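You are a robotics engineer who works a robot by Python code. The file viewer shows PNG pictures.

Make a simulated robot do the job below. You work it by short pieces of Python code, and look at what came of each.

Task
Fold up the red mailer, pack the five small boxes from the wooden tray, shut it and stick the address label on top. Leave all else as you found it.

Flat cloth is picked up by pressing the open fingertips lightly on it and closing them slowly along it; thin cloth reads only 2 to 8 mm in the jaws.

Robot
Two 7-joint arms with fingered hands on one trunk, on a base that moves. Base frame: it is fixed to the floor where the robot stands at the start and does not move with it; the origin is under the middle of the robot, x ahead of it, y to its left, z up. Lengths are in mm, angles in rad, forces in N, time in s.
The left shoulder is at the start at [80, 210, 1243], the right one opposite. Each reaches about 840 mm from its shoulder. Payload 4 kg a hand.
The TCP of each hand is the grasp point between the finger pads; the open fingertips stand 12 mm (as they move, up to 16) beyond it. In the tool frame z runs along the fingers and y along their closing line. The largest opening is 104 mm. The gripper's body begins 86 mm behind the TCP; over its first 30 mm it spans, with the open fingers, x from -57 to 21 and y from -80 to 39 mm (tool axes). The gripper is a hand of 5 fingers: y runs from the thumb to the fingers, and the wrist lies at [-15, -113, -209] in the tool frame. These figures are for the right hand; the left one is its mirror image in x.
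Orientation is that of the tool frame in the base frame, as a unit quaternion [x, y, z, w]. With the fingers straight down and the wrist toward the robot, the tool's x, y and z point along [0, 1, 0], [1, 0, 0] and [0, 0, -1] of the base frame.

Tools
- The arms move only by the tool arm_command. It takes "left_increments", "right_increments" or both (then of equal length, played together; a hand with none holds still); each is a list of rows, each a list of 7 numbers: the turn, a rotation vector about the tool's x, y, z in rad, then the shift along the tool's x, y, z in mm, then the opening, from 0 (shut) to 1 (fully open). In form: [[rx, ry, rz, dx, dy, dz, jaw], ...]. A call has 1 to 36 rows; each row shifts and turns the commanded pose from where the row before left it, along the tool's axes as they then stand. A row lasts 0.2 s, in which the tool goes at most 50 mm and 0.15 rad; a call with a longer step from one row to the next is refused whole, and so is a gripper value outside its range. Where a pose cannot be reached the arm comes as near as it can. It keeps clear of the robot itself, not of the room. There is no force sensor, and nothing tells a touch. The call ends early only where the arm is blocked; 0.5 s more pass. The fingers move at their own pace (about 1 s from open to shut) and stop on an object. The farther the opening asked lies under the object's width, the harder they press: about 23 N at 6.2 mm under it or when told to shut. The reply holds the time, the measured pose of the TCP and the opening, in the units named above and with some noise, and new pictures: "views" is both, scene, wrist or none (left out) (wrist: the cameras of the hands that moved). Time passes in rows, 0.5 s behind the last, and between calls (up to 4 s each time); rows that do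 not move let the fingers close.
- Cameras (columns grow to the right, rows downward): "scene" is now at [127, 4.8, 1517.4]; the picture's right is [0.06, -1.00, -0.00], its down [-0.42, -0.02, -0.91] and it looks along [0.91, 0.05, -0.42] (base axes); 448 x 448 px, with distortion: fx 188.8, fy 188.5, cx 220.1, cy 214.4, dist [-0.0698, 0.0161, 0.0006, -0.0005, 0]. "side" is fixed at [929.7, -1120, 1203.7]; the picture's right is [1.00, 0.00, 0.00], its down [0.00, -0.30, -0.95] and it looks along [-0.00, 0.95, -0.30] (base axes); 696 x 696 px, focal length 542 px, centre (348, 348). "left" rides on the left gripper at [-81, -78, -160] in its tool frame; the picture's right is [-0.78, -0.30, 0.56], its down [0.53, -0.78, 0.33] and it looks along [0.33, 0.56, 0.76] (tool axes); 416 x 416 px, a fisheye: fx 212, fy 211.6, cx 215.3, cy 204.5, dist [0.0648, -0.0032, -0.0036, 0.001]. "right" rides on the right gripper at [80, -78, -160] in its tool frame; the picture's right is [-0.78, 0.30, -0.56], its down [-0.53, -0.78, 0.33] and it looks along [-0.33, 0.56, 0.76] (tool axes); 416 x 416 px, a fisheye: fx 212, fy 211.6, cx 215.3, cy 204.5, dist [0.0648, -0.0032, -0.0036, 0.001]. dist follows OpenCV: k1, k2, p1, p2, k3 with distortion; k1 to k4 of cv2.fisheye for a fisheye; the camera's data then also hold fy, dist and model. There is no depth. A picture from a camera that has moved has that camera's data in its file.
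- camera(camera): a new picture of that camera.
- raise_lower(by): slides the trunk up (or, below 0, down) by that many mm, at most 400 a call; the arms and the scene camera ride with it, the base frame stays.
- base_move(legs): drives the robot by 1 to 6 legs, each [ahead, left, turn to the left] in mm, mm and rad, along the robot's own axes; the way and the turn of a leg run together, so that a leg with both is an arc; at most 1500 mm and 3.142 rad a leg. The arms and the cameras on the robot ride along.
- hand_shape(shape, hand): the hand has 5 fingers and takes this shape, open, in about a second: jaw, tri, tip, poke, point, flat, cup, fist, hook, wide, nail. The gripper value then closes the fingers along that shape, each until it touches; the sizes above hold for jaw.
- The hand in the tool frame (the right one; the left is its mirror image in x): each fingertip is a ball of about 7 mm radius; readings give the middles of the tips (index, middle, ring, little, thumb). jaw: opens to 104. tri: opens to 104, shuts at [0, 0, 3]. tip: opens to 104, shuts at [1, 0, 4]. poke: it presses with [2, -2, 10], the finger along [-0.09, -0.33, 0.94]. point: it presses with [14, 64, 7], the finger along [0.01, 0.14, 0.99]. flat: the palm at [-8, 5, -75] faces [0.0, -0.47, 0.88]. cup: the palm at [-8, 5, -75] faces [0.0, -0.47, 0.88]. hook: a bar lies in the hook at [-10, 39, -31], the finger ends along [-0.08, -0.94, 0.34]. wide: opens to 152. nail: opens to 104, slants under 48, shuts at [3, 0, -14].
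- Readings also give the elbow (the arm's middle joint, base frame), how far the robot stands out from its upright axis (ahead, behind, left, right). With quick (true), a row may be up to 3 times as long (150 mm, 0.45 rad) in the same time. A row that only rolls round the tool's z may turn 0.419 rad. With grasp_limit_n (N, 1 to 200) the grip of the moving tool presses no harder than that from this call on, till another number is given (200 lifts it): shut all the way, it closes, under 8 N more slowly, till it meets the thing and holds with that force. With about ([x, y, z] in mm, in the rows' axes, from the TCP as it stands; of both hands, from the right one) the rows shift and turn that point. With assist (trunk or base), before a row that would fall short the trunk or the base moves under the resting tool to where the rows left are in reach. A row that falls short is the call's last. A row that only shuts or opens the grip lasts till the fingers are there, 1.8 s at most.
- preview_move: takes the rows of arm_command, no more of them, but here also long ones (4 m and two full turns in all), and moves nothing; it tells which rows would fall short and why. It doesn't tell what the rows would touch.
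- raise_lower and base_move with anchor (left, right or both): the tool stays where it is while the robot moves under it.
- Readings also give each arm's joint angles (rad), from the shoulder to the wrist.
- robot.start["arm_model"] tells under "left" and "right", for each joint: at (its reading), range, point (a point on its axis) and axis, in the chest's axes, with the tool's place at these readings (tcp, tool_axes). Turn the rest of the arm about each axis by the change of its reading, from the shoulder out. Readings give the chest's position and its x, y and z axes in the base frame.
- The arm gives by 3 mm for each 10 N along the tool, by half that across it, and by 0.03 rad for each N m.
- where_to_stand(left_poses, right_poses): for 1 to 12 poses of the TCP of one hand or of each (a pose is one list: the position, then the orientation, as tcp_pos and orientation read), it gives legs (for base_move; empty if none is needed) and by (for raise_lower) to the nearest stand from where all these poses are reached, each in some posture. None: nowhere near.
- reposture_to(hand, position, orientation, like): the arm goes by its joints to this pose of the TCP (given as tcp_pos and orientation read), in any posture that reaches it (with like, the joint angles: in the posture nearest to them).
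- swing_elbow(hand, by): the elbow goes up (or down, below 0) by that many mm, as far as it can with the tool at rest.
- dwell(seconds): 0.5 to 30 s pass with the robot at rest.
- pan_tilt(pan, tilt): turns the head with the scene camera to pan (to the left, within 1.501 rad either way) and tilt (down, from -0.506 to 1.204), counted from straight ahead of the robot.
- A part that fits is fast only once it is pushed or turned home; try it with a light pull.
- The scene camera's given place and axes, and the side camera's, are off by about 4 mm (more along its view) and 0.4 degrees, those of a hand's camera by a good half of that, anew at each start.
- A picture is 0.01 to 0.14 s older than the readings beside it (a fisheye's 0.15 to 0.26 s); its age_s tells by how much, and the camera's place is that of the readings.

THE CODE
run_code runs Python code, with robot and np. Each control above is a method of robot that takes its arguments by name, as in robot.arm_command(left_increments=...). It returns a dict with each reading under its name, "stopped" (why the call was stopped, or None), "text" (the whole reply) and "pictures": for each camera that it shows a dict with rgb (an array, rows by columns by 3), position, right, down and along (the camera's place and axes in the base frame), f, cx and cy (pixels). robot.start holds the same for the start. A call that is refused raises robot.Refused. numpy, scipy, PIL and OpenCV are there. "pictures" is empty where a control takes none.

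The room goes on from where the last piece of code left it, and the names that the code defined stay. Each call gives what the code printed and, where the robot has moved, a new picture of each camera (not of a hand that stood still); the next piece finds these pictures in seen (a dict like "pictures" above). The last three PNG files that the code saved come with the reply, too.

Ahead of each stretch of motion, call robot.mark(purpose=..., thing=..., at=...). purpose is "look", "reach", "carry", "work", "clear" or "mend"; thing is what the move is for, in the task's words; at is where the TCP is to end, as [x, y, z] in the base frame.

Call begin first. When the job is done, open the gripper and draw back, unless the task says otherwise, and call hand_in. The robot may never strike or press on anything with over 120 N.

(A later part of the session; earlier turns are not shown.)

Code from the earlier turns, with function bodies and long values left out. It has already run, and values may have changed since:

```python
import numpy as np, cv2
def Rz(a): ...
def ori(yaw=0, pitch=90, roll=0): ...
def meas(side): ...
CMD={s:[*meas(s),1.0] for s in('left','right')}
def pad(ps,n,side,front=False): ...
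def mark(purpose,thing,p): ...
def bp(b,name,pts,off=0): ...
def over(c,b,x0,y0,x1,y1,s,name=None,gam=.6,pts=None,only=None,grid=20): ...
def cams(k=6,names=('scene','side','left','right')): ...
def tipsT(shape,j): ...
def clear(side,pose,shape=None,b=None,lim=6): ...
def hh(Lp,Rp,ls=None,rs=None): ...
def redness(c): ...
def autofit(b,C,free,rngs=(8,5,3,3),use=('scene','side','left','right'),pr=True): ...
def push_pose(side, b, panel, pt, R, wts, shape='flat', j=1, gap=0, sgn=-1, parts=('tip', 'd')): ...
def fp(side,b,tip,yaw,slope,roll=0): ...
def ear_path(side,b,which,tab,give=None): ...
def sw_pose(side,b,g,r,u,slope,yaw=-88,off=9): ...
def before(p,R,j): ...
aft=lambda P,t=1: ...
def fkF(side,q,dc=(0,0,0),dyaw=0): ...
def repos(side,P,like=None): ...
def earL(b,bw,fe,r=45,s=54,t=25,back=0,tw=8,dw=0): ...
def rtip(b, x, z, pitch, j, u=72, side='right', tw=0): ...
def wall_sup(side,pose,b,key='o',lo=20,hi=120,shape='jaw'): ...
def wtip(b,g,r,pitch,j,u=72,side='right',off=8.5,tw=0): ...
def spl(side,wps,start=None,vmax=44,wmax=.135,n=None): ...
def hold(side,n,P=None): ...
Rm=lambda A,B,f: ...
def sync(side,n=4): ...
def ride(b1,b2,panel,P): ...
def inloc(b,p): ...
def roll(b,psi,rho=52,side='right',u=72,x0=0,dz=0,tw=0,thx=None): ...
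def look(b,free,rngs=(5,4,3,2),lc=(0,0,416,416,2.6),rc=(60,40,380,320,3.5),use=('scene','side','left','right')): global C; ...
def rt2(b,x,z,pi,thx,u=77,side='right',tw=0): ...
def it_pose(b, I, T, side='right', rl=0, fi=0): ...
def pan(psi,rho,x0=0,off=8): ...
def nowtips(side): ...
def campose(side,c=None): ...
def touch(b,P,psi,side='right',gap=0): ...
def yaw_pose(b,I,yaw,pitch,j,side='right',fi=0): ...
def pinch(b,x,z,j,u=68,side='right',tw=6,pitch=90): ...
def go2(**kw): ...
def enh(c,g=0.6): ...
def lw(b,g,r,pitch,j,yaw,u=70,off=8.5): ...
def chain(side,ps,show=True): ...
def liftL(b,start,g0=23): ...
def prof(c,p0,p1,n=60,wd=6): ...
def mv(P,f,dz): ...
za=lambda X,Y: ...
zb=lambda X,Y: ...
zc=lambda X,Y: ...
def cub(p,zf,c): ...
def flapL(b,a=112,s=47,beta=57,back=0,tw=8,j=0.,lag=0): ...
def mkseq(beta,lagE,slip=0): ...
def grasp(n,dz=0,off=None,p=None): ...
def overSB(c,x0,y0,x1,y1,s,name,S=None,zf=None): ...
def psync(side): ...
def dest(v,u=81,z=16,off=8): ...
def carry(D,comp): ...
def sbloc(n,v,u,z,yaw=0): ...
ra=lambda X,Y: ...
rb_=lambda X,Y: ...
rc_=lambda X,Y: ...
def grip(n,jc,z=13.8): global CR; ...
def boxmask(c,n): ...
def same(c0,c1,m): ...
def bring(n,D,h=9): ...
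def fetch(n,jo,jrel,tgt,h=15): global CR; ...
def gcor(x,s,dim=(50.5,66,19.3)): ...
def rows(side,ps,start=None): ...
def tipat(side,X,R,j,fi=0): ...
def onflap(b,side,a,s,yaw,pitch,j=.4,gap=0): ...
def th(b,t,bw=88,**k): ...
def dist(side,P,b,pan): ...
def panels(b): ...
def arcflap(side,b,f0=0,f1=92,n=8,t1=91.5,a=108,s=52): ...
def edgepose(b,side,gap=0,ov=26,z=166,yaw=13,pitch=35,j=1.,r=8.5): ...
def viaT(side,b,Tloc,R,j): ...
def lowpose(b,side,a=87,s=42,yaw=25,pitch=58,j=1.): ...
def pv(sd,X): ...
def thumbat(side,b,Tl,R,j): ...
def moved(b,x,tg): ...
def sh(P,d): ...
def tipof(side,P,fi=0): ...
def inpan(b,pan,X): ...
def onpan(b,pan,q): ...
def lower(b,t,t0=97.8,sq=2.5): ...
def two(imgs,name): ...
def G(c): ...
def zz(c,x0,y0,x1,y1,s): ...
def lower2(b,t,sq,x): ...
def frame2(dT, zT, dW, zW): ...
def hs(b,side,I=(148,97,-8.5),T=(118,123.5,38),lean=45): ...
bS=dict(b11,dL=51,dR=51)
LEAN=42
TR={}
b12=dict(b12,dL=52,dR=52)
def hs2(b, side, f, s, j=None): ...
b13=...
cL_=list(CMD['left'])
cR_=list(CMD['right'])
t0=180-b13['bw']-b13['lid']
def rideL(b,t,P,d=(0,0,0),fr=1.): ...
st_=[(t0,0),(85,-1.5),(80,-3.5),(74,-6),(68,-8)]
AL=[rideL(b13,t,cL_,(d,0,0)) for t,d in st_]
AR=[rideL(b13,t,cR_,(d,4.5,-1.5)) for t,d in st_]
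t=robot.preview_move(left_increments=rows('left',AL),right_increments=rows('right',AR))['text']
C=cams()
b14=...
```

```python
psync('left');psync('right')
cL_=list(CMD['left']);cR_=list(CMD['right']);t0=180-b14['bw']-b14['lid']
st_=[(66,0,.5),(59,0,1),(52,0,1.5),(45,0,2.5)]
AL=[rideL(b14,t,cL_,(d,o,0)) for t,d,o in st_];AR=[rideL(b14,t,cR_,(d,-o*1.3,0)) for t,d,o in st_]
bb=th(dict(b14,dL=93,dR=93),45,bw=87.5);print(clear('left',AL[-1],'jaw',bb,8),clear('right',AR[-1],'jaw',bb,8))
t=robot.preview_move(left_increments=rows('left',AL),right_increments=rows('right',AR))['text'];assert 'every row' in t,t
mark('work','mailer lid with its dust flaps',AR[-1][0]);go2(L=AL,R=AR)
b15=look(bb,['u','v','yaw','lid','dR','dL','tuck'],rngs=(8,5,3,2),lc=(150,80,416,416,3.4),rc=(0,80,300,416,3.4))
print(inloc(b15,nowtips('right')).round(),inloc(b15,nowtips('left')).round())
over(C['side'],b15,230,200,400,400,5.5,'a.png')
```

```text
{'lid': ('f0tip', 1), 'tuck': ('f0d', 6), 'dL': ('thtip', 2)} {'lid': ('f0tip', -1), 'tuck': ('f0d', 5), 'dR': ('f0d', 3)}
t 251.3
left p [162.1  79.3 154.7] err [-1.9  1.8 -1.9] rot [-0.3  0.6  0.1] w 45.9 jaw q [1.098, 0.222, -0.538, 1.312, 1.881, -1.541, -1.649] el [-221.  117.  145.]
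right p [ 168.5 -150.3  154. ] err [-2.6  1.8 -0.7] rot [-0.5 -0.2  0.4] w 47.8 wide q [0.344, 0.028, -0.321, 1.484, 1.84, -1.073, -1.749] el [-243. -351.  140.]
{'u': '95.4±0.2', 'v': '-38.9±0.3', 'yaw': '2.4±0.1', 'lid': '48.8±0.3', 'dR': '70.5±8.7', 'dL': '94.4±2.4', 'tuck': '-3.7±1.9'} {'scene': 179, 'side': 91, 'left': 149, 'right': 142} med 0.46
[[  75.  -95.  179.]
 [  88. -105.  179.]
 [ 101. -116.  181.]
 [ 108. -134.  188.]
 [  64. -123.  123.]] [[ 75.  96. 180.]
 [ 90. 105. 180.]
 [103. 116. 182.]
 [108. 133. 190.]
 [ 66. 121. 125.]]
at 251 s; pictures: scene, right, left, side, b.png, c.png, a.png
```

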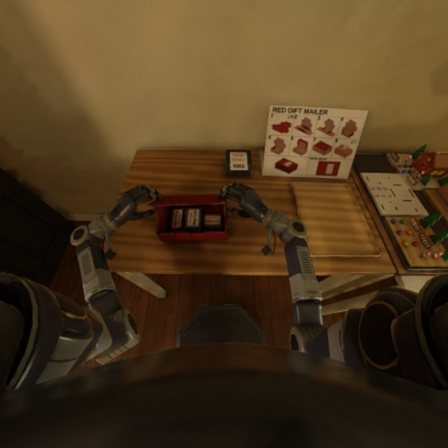

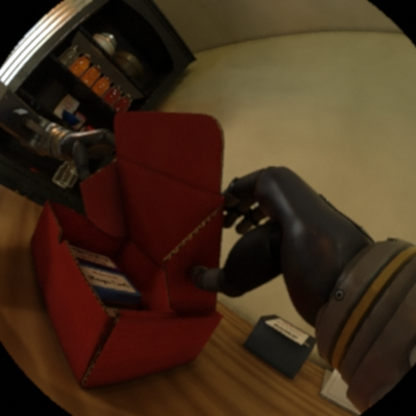

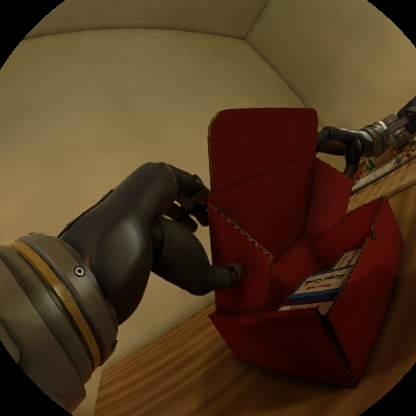

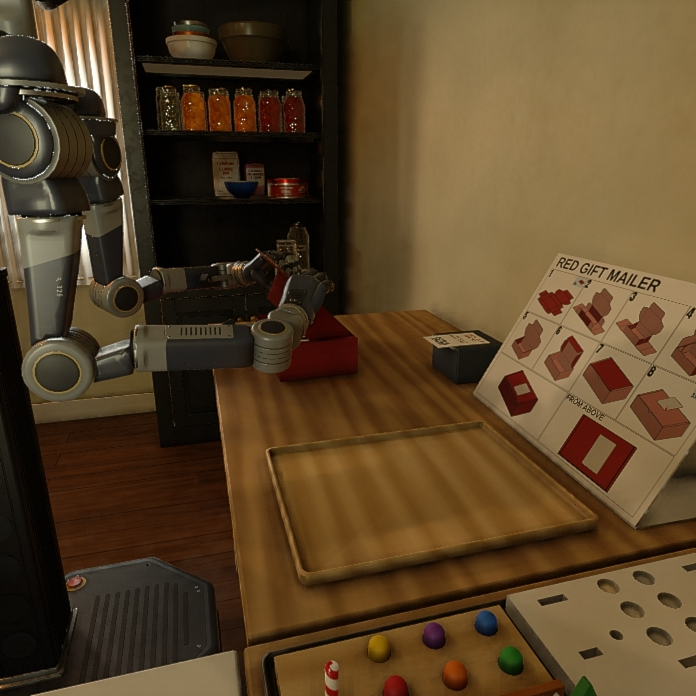

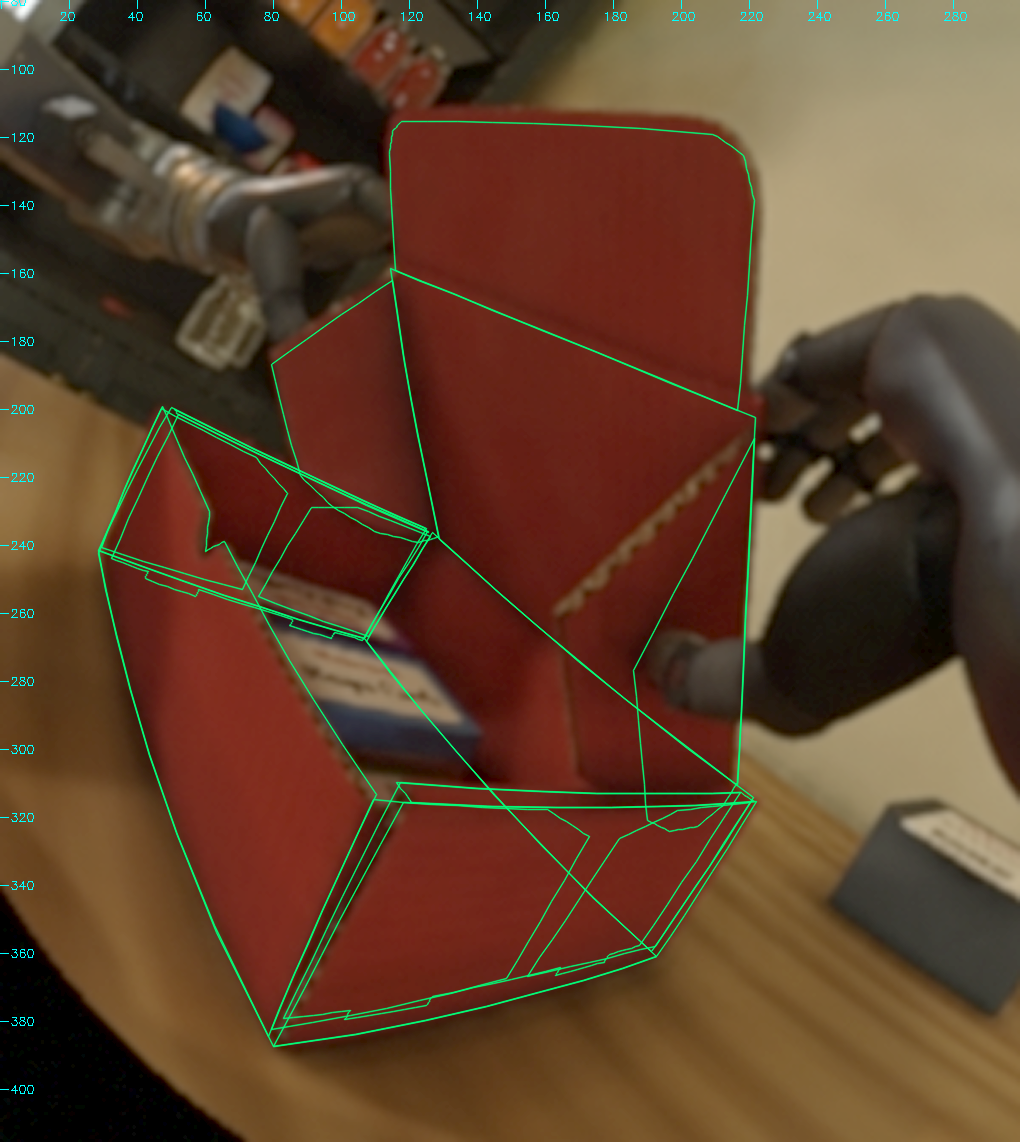

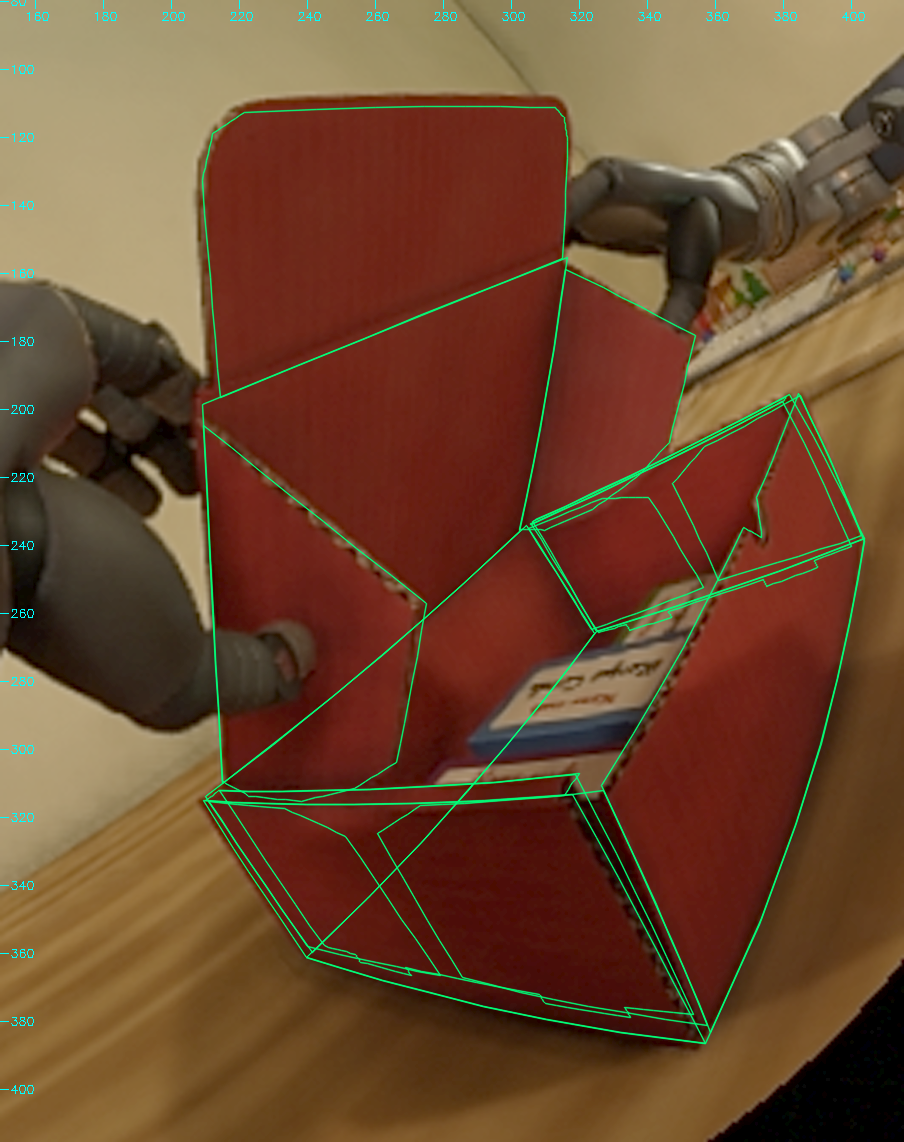

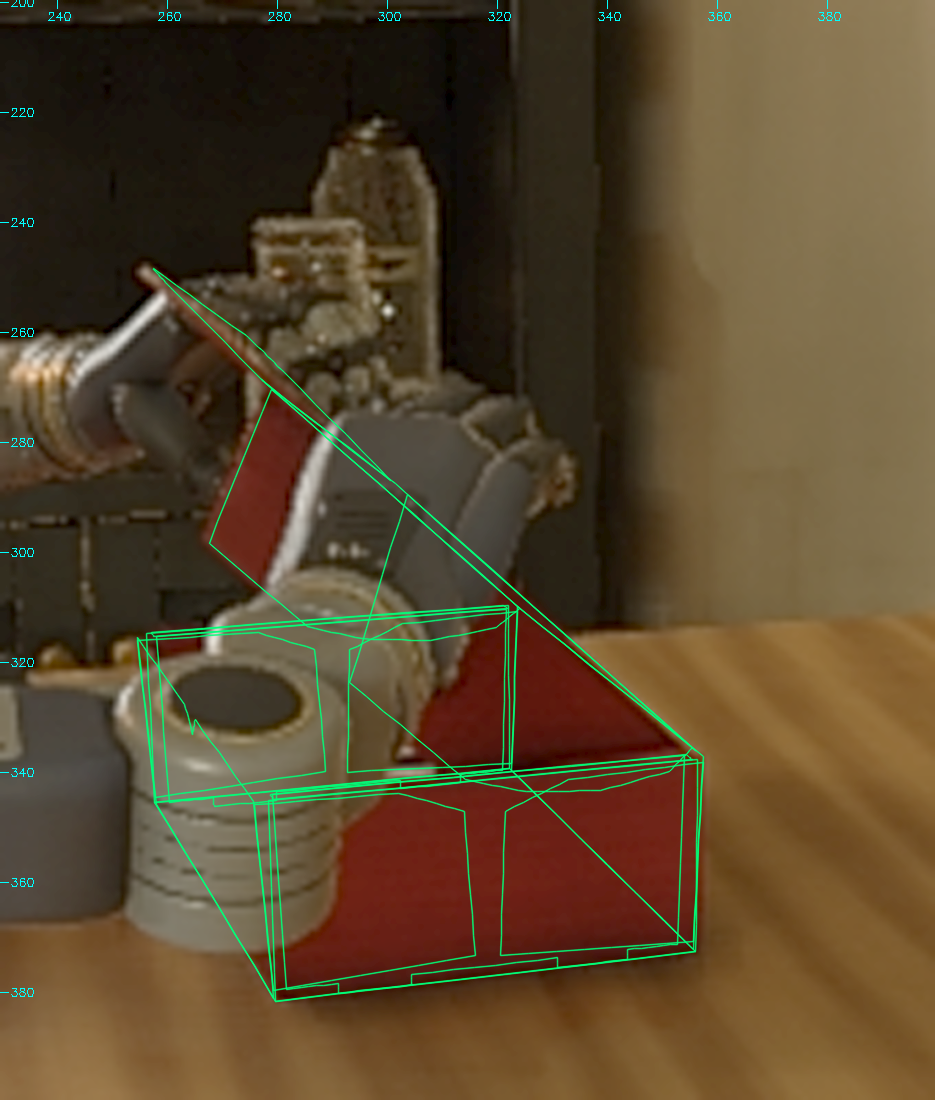

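```python
b15=dict(b15,bw=89,lid=46.5,dR=91,dL=92,tuck=0,LL=160,TL=70,TW=109.5)
b15=autofit(b15,C,['u','v','yaw','lid'],rngs=(3,2,2))
psync('left');psync('right');cL_=list(CMD['left']);cR_=list(CMD['right']);Q=Rz(b15['yaw'])
TH0=180-b15['bw']-b15['lid'];print(TH0,inpan(b15,'lid',nowtips('left')).round(1)-[240.3,0,0],inpan(b15,'lid',nowtips('right')).round(1)-[240.3,0,0])
def ontuck(b,rho,vi=30,yaw=30,pitch=57,j=.7,gap=0):
    R=Rz(b['yaw'])@ori(yaw,pitch);M=panels(b)['tuck'][0];t=tipsT('jaw',j)[:4]@R.T@M[:3,:3];a1=240.3+b['LL']
    q=np.array([a1+rho-t[1,0],vi-t[0,1],-8.5-gap-t[:,2].max()]);return (M[:3,:3]@q+M[:3,3],R,j)
I0=inpan(b15,'lid',tipof('left',cL_))-[240.3,0,0];T0=inpan(b15,'lid',tipof('left',cL_,4))-[240.3,0,0];print(I0,T0)
ks=[((I0[0],I0[1]+3,I0[2]),(T0[0],T0[1]+6,T0[2]+3)),((133,101,I0[2]),(106,130,58)),((132,101,I0[2]),(109,128,80)),((131,99,I0[2]),(111,117,81)),((130,97,I0[2]),(112,106,78.5))]
AL=[hs(b15,'left',I,T,LEAN) for I,T in ks]
AL=spl('left',AL,vmax=25)
PT0=ontuck(b15,52,gap=9)
M=panels(b15)['lid'][0];eo=-M[:3,2];ea=M[:3,0]
wR=[(cR_[0]+Q@[0,-14,0]+10*eo,cR_[1],cR_[2]),(cR_[0]+Q@[0,-20,0]+14*eo+42*ea,Rm(cR_[1],PT0[1],.35),.55),(PT0[0]+Q@[0,-125,0]+8*eo,Rm(cR_[1],PT0[1],.8),.7),(PT0[0]+Q@[0,-50,0]+5*eo,PT0[1],.7),PT0]
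AR=spl('right',wR,vmax=44)
for a in AL: print('L',round(a[2],2),inpan(b15,'lid',tipof('left',a)).round(),inpan(b15,'lid',tipof('left',a,4)).round(),clear('left',a,'jaw',b15,4))
for a in AR: print('R',inloc(b15,a[0]).round(),round(a[2],2),clear('right',a,'jaw',b15,8))
hh(AL,AR,'jaw','jaw')
fold=[ontuck(dict(b15,tuck=t),52+t/53) for t in(0,25,50,75,106)]+[ontuck(th(dict(b15,tuck=106),26,bw=89),54)]
print(pv('left',AL),pv('right',AR+fold))
for a,bb in zip(fold,[dict(b15,tuck=t) for t in(0,25,50,75,106)]+[th(dict(b15,tuck=106),26,bw=89)]): print(inloc(b15,a[0]).round(),clear('right',a,'jaw',bb,10),dist('right',a,bb,'tuck'),dist('left',AL[-1],bb,'tuck')[:2])
```

```text
{'u': '95.7±0.2', 'v': '-39.0±0.3', 'yaw': '2.4±0.1', 'lid': '46.5±0.2'} {'scene': 177, 'side': 85, 'left': 146, 'right': 144} med 0.36
44.48406453948214 [[135.   95.9  -9.7]
 [124.6 104.6 -19.9]
 [117.1 116.2 -30.1]
 [118.5 133.2 -39.9]
 [103.  121.4  36. ]] [[ 134.9  -95.4   -8.4]
 [ 125.3 -105.3  -17.8]
 [ 117.3 -116.3  -28.5]
 [ 117.4 -133.4  -38.2]
 [ 103.4 -123.4   39.1]]
[135.06264613  98.46842947  -9.79229068] [104.0714341  124.91778148  36.0804213 ]
L 0.54 [375. 101. -10.] [345. 131.  46.] {'lid': ('f0tip', 2)}
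L 0.62 [373. 101. -10.] [346. 130.  59.] {'lid': ('f0tip', 2)}
L 0.76 [373. 101.  -9.] [349. 129.  77.] {'lid': ('f0tip', 1), 'dL': ('f0d', 1)}
L 0.77 [371.  99. -10.] [351. 119.  81.] {'lid': ('f0d', 1), 'dL': ('f0d', 2)}
L 0.73 [370.  97. -10.] [352. 106.  78.] {'lid': ('f0d', 1), 'dL': ('f0d', 2)}
R [  71. -132.  171.] 0.48 {}
R [  55. -134.  187.] 0.53 {}
R [  35. -133.  204.] 0.59 {}
R [  10. -127.  222.] 0.65 {}
R [  -4. -117.  229.] 0.7 {}
R [ -5. -76. 228.] 0.7 {}
R [ -6. -35. 227.] 0.7 {}
R [ -9.   6. 224.] 0.7 {}
hand-hand (96, 7, 'f0d', 'f0tip')
every row is in reach every row is in reach
[-15.   6. 217.] {'tuck': ('f0tip', 0)} (-0.0, 'f0tip', array([459.,  30.,  -8.])) (7.3, 'f0d')
[-34.   6. 198.] {'tuck': ('f0tip', 0)} (-0.0, 'f0tip', array([462.,  30.,  -8.])) (7.3, 'f0d')
[-42.   6. 174.] {'tuck': ('f1tip', 0)} (-0.0, 'f1tip', array([453.,  16.,  -8.])) (7.3, 'f0d')
[-39.   6. 151.] {'tuck': ('f2tip', 0)} (-0.0, 'f2tip', array([446.,   1.,  -8.])) (7.3, 'f0d')
[-26.   6. 129.] {'tuck': ('f2tip', 1)} (0.0, 'f2tip', array([448.,   1.,  -9.])) (7.3, 'f0d')
[-42.   6.  78.] {'tuck': ('f2tip', 0)} (-0.0, 'f2tip', array([450.,   1.,  -8.])) (0.6, 'thd')
at 251 s; pictures: scene, side
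```

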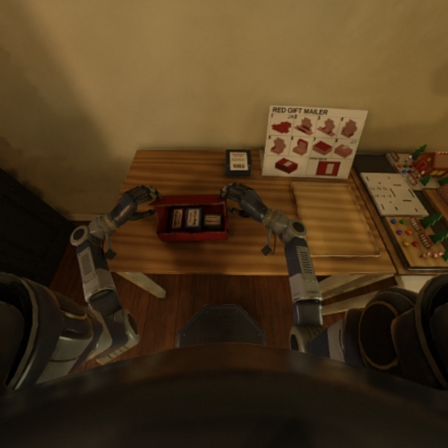

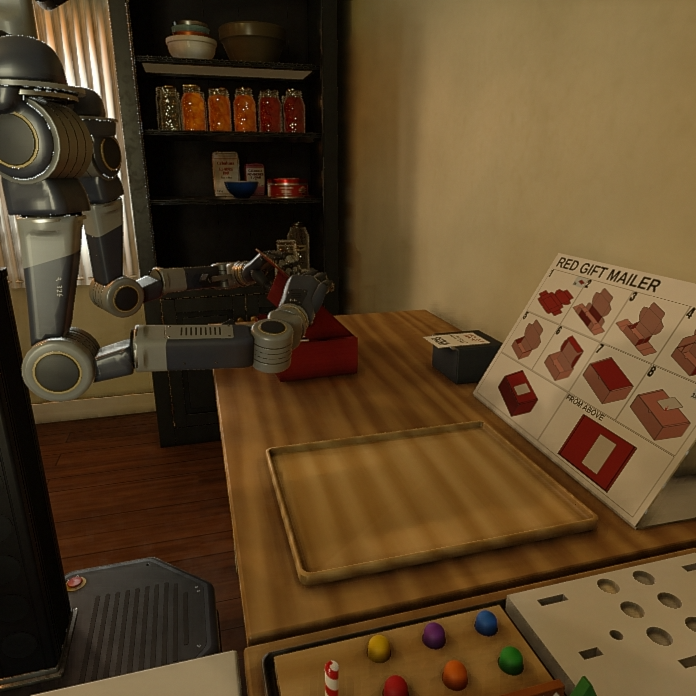

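```python
def hsj(b,side,I,T,j,lean=42):
    P=hs(b,side,I,T,lean);sg=1 if side=='left' else -1;t=tipsT('jaw',j)*[-sg,1,1]
    cv=lambda q:onpan(b,'lid',(240.3+q[0],sg*q[1],q[2]));M=panels(b)['lid'][0];l=np.radians(lean)
    R=frame2(t[0]-t[4],(0,0,1),cv(I)-cv(T),M[:3,:3]@[-np.sin(l),-sg*np.cos(l),0]);return (cv(I)-R@t[0],R,j)
js=[.5,.62,.745,.745,.745]
AL=[hsj(b15,'left',I,T,j) for (I,T),j in zip(ks,js)]
AL=AL[:3]+[hsj(b15,'left',(132,100.5,I0[2]),(110,124,81),.745)]+AL[3:]
for a in AL: print('L',round(a[2],2),inpan(b15,'lid',tipof('left',a)).round(),inpan(b15,'lid',tipof('left',a,4)).round(),clear('left',a,'jaw',b15,4))
t=robot.preview_move(left_increments=rows('left',pad(AL,len(AR),'left')),right_increments=rows('right',AR))['text'];assert 'every row' in t,t
mark('reach','tuck flap of the mailer lid',AR[-1][0]);go2(L=AL,R=AR)
b16=look(b15,['u','v','yaw','lid','tuck'],rngs=(6,4,3,2),lc=(120,60,416,416,3.2),rc=(0,60,340,416,3.2))
print(inpan(b16,'lid',nowtips('left')).round(1)-[240.3,0,0],inpan(b16,'tuck',nowtips('right')).round(1)-[400.3,0,0])
over(C['side'],b16,200,200,400,400,5.5,'a.png')
```

```text
L 0.5 [375. 101. -10.] [343. 132.  40.] {'lid': ('f0tip', 2)}
L 0.62 [373. 101. -10.] [346. 130.  58.] {'lid': ('f0tip', 2)}
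L 0.74 [372. 101. -10.] [350. 127.  76.] {'lid': ('f0tip', 2), 'dL': ('f0d', 3)}
L 0.74 [372. 100. -10.] [351. 123.  77.] {'lid': ('f0tip', 2), 'dL': ('f0d', 3)}
L 0.74 [371.  99. -10.] [352. 116.  78.] {'lid': ('f0d', 2), 'dL': ('f0d', 3)}
L 0.74 [370.  97. -10.] [352. 106.  80.] {'lid': ('f0d', 1), 'dL': ('f0d', 1)}
Traceback (most recent call last):
  File "code170", line 11, in <module>
    mark('reach','tuck flap of the mailer lid',AR[-1][0]);go2(L=AL,R=AR)
                                                          ~~~^^^^^^^^^^^
  File "code94", line 2, in go2
    r=go(**kw)
  File "code10", line 45, in go
    r=upd(robot.arm_command(**a))
          ~~~~~~~~~~~~~~~~~^^^^^
Refused: row 2 steps farther than a row can; nothing moved
at 251 s; pictures: scene, side
```

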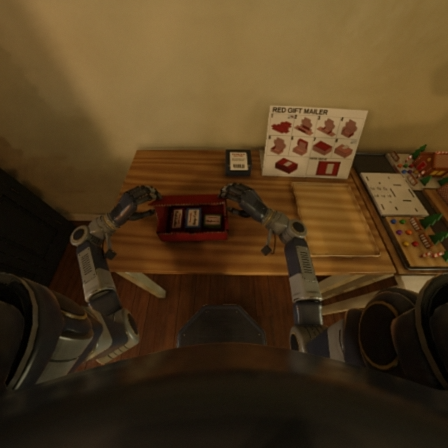

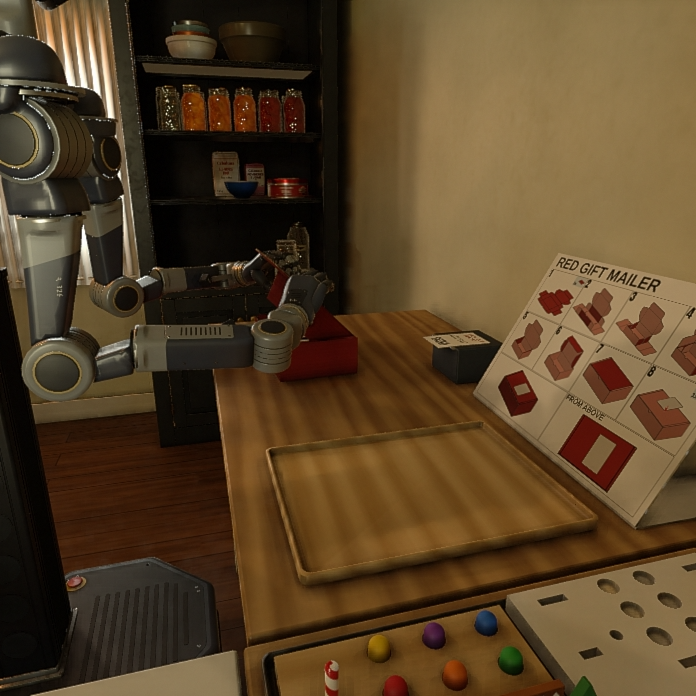

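```python
KI=np.array([I0,(135,101,I0[2]),(133,101,I0[2]),(132,101,I0[2]),(132,100.5,I0[2]),(130,97,I0[2])],float);KT=np.array([T0,(104,131,39),(106,130,58),(109,128,80),(110,124,81),(112,106,78.5)],float);KJ=np.array([cL_[2],.5,.62,.745,.745,.745])
def fk_(x):
    f=lambda K:np.array([np.interp(x,range(len(K)),K[:,i]) for i in range(3)]);return hsj(b15,'left',f(KI),f(KT),float(np.interp(x,range(6),KJ)))
AL=[fk_(x) for x in(1,1.65,2.3,3,4,4.5,5)]
print([round(np.linalg.norm(r[:3]),3) for r in rows('left',AL)],[round(np.linalg.norm(r[:3]),3) for r in rows('right',AR)])
t=robot.preview_move(left_increments=rows('left',pad(AL,len(AR),'left')),right_increments=rows('right',AR))['text'];assert 'every row' in t,t
mark('reach','tuck flap of the mailer lid',AR[-1][0]);go2(L=AL,R=AR)
b16=look(b15,['u','v','yaw','lid','tuck'],rngs=(6,4,3,2),lc=(120,60,416,416,3.2),rc=(0,60,340,416,3.2))
print(inpan(b16,'lid',nowtips('left')).round(1)-[240.3,0,0],inpan(b16,'tuck',nowtips('right')).round(1)-[400.3,0,0])
over(C['side'],b16,200,200,400,400,5.5,'a.png')
```

```text
[np.float64(0.044), np.float64(0.127), np.float64(0.106), np.float64(0.094), np.float64(0.039), np.float64(0.073), np.float64(0.078)] [np.float64(0.073), np.float64(0.126), np.float64(0.126), np.float64(0.126), np.float64(0.126), np.float64(0.079), np.float64(0.051), np.float64(0.0)]
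t 253.7
left p [147.6  67.6 139.5] err [ 1.7 -1.2  1. ] rot [-0.4 -0.1  0.2] w 76.1 jaw q [1.187, -0.066, -0.478, 1.511, 1.735, -1.381, -1.3] el [-255.   40.  144.]
right p [ 87.4 -31.7 223.4] err [ 0.9  1.8 -0.2] rot [-0.6 -0.   0.5] w 71.9 wide q [0.002, 0.211, -1.011, 2.089, -0.387, -1.098, 0.52] el [-180. -370.  144.]
{'u': '95.4±0.2', 'v': '-38.4±0.4', 'yaw': '2.3±0.2', 'lid': '46.1±0.3', 'tuck': '-3.3±1.1'} {'scene': 93, 'side': 182, 'left': 136, 'right': 111} med 0.4
[[129.5  94.1  -8.6]
 [116.6 105.  -11.6]
 [107.4 118.9 -15.1]
 [105.4 139.1 -17.1]
 [110.4 102.9  81.1]] [[ 57.9  30.9 -14.1]
 [ 52.1  16.2 -20.6]
 [ 50.1   1.  -28.8]
 [ 57.8 -15.2 -36.6]
 [ 63.4 -10.5  62.6]]
at 254 s; pictures: scene, right, left, side, b.png, c.png, a.png
```

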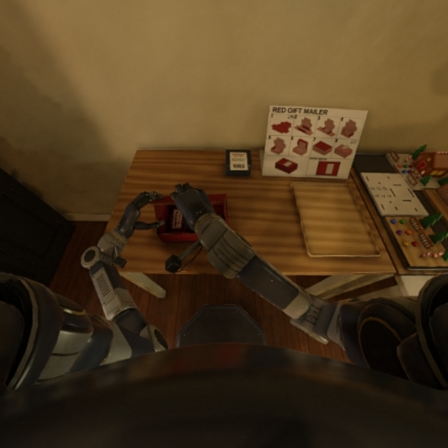

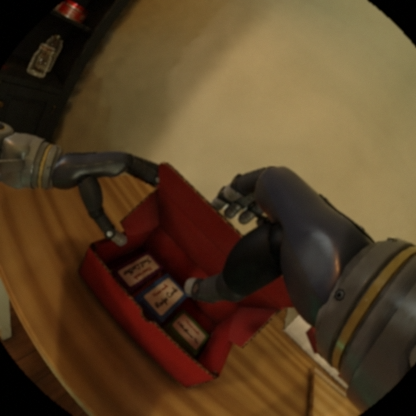

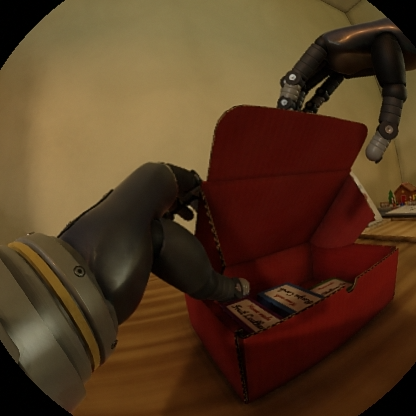

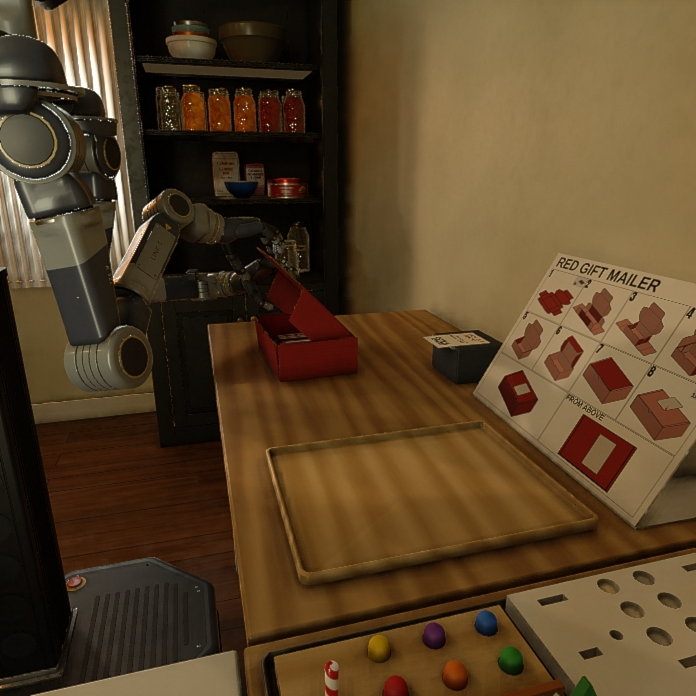

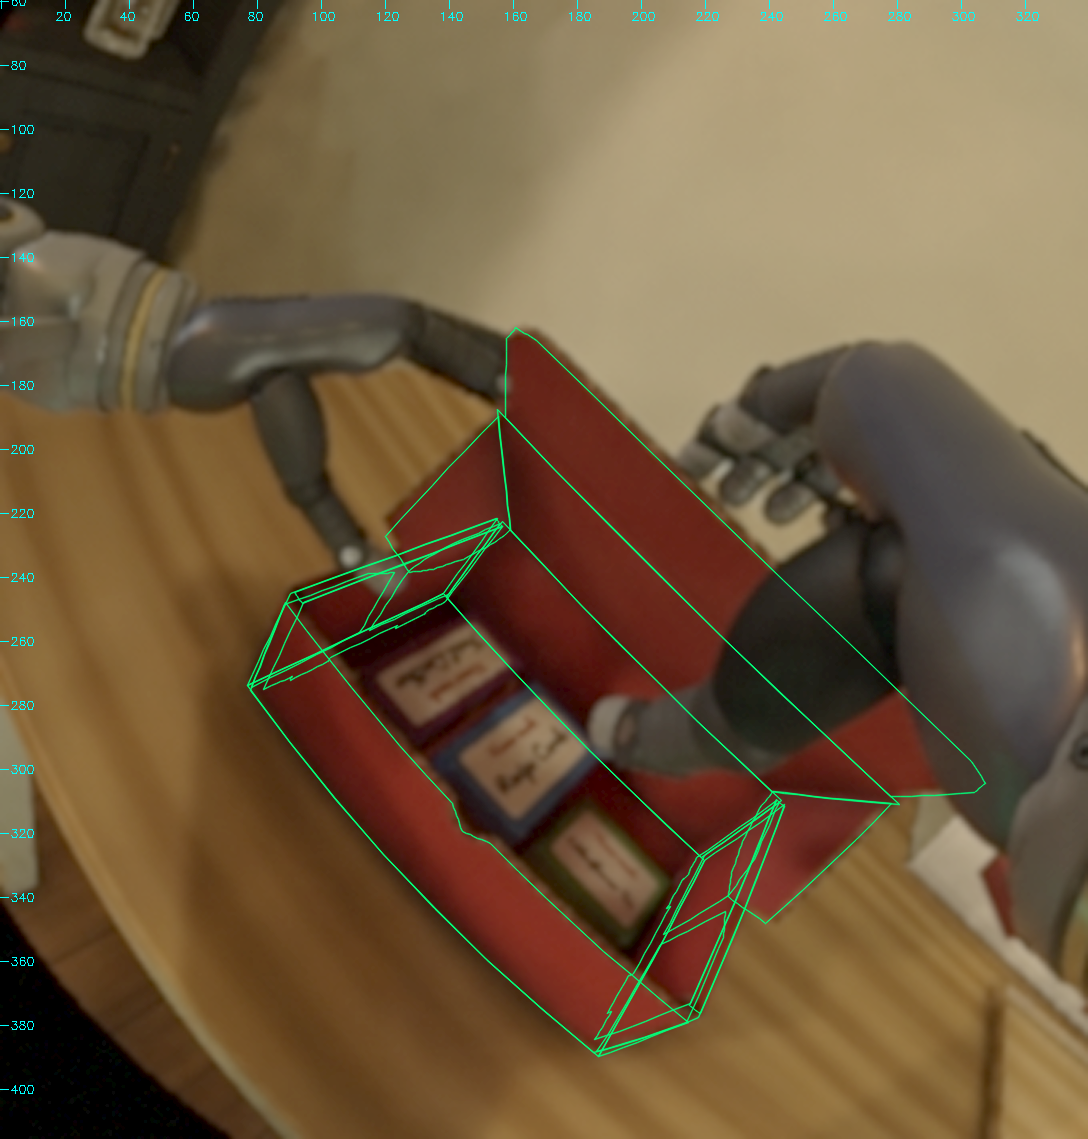

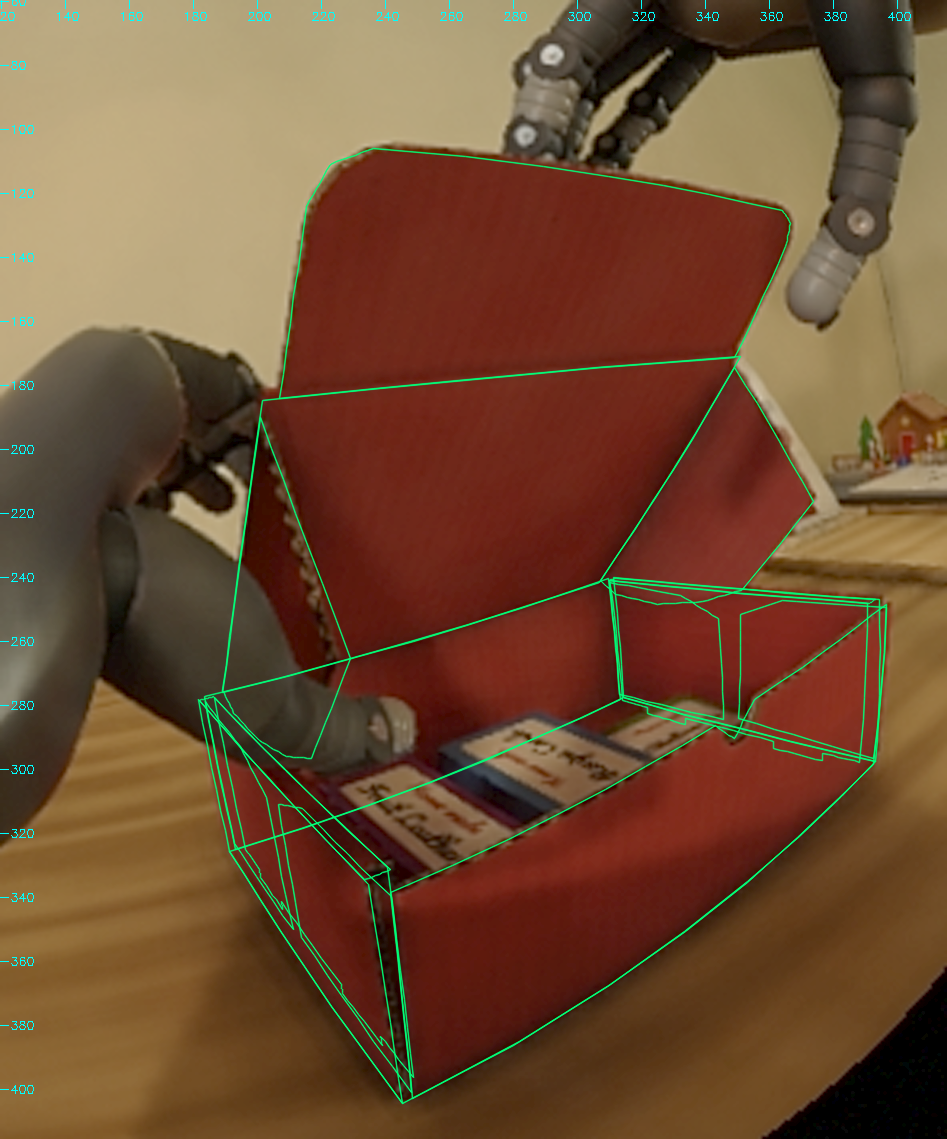

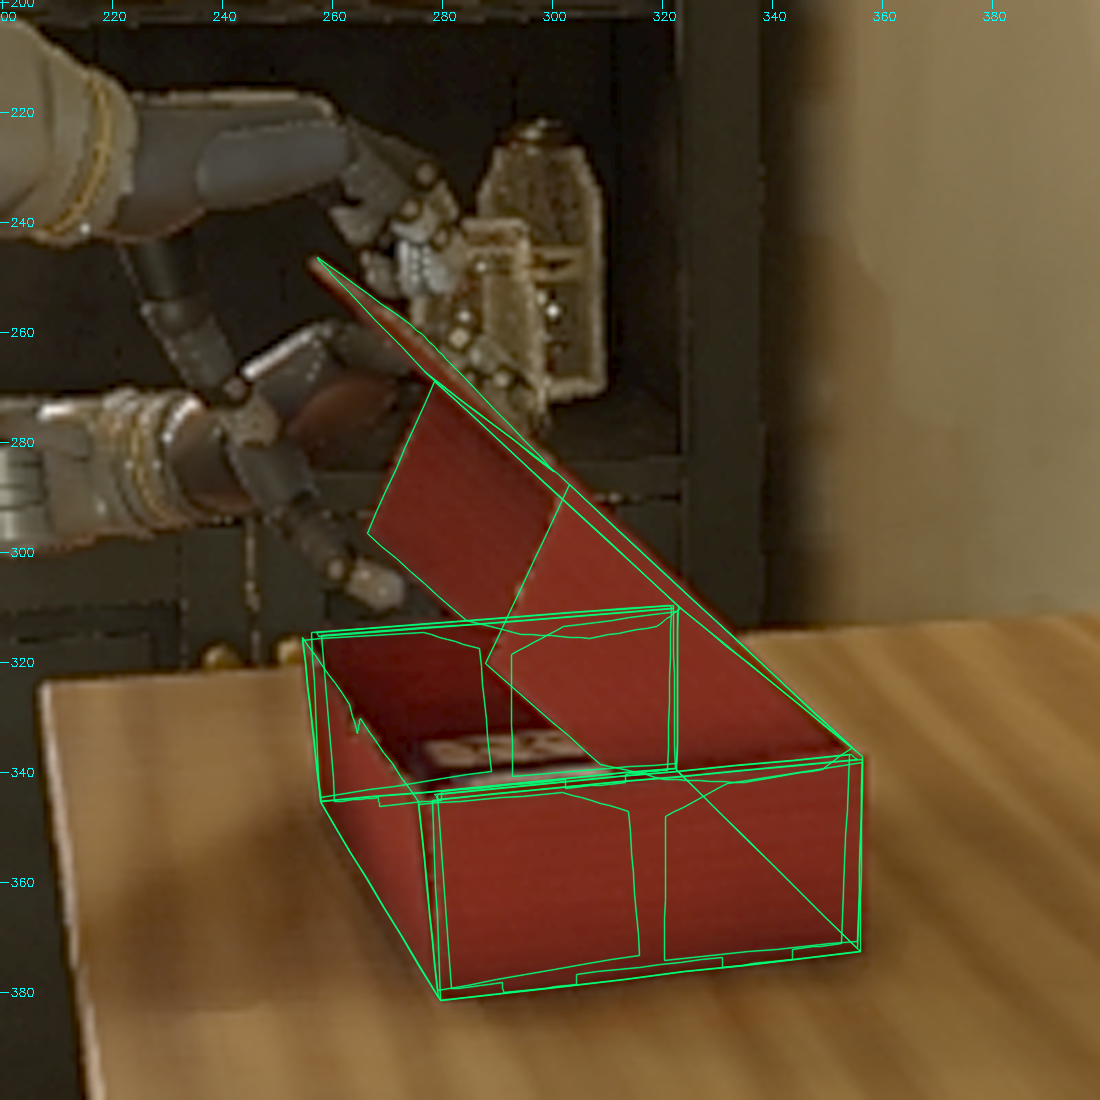

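```python
psync('right')
b16=dict(b16,tuck=0)
st_=[(44,0),(40.5,3),(40.5,18),(40.5,34),(40.5,50),(40.5,66),(40.5,80)]
bs=[th(dict(b16,tuck=t),T,bw=89) for T,t in st_];AR=[ontuck(bb,49+bb['tuck']/40) for bb in bs]
print([round(np.linalg.norm(r[3:6])) for r in rows('right',AR)],pv('right',AR))
mark('work','tuck flap of the mailer lid',AR[-1][0]);go2(R=AR)
b17=look(bs[-1],['u','v','yaw','lid','tuck'],rngs=(8,5,3,2),lc=(120,60,416,416,3.2),rc=(0,60,340,416,3.2))
print(inpan(b17,'lid',nowtips('left')).round(1)-[240.3,0,0],inpan(b17,'tuck',nowtips('right')).round(1)-[400.3,0,0])
over(C['side'],b17,200,200,400,400,5.5,'a.png')
```

```text
[12, 16, 15, 17, 15, 14, 11] every row is in reach
t 255.6
left p [144.7  67.  139.9] err [-1.2 -1.8  1.4] rot [-0.3  0.1  0.3] w 77.1 jaw q [1.185, -0.066, -0.48, 1.51, 1.735, -1.379, -1.306] el [-255.   40.  144.]
right p [ 54.  -33.1 136.4] err [ 0.9  1.1 -1. ] rot [-0.8  0.2  0.3] w 71.1 wide q [0.033, -0.234, -0.916, 1.977, -0.604, -0.646, 0.429] el [-313. -362.  153.]
{'u': '100.4±0.2', 'v': '-38.6±0.4', 'yaw': '-0.3±0.2', 'lid': '55.3±0.7', 'tuck': '53.7±2.4'} {'scene': 186, 'side': 165, 'left': 101, 'right': 81} med 0.41
[[133.9  97.6 -25.1]
 [121.4 109.3 -24.2]
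 [112.2 123.5 -25.9]
 [110.7 143.8 -26.9]
 [129.9 104.3  68.1]] [[ 54.1  29.6  -1.9]
 [ 43.7  16.1   0.4]
 [ 35.9   0.5  -1.3]
 [ 31.1 -14.6 -10.3]
 [124.  -13.5  23.7]]
at 256 s; pictures: scene, right, side, b.png, c.png, a.png
```

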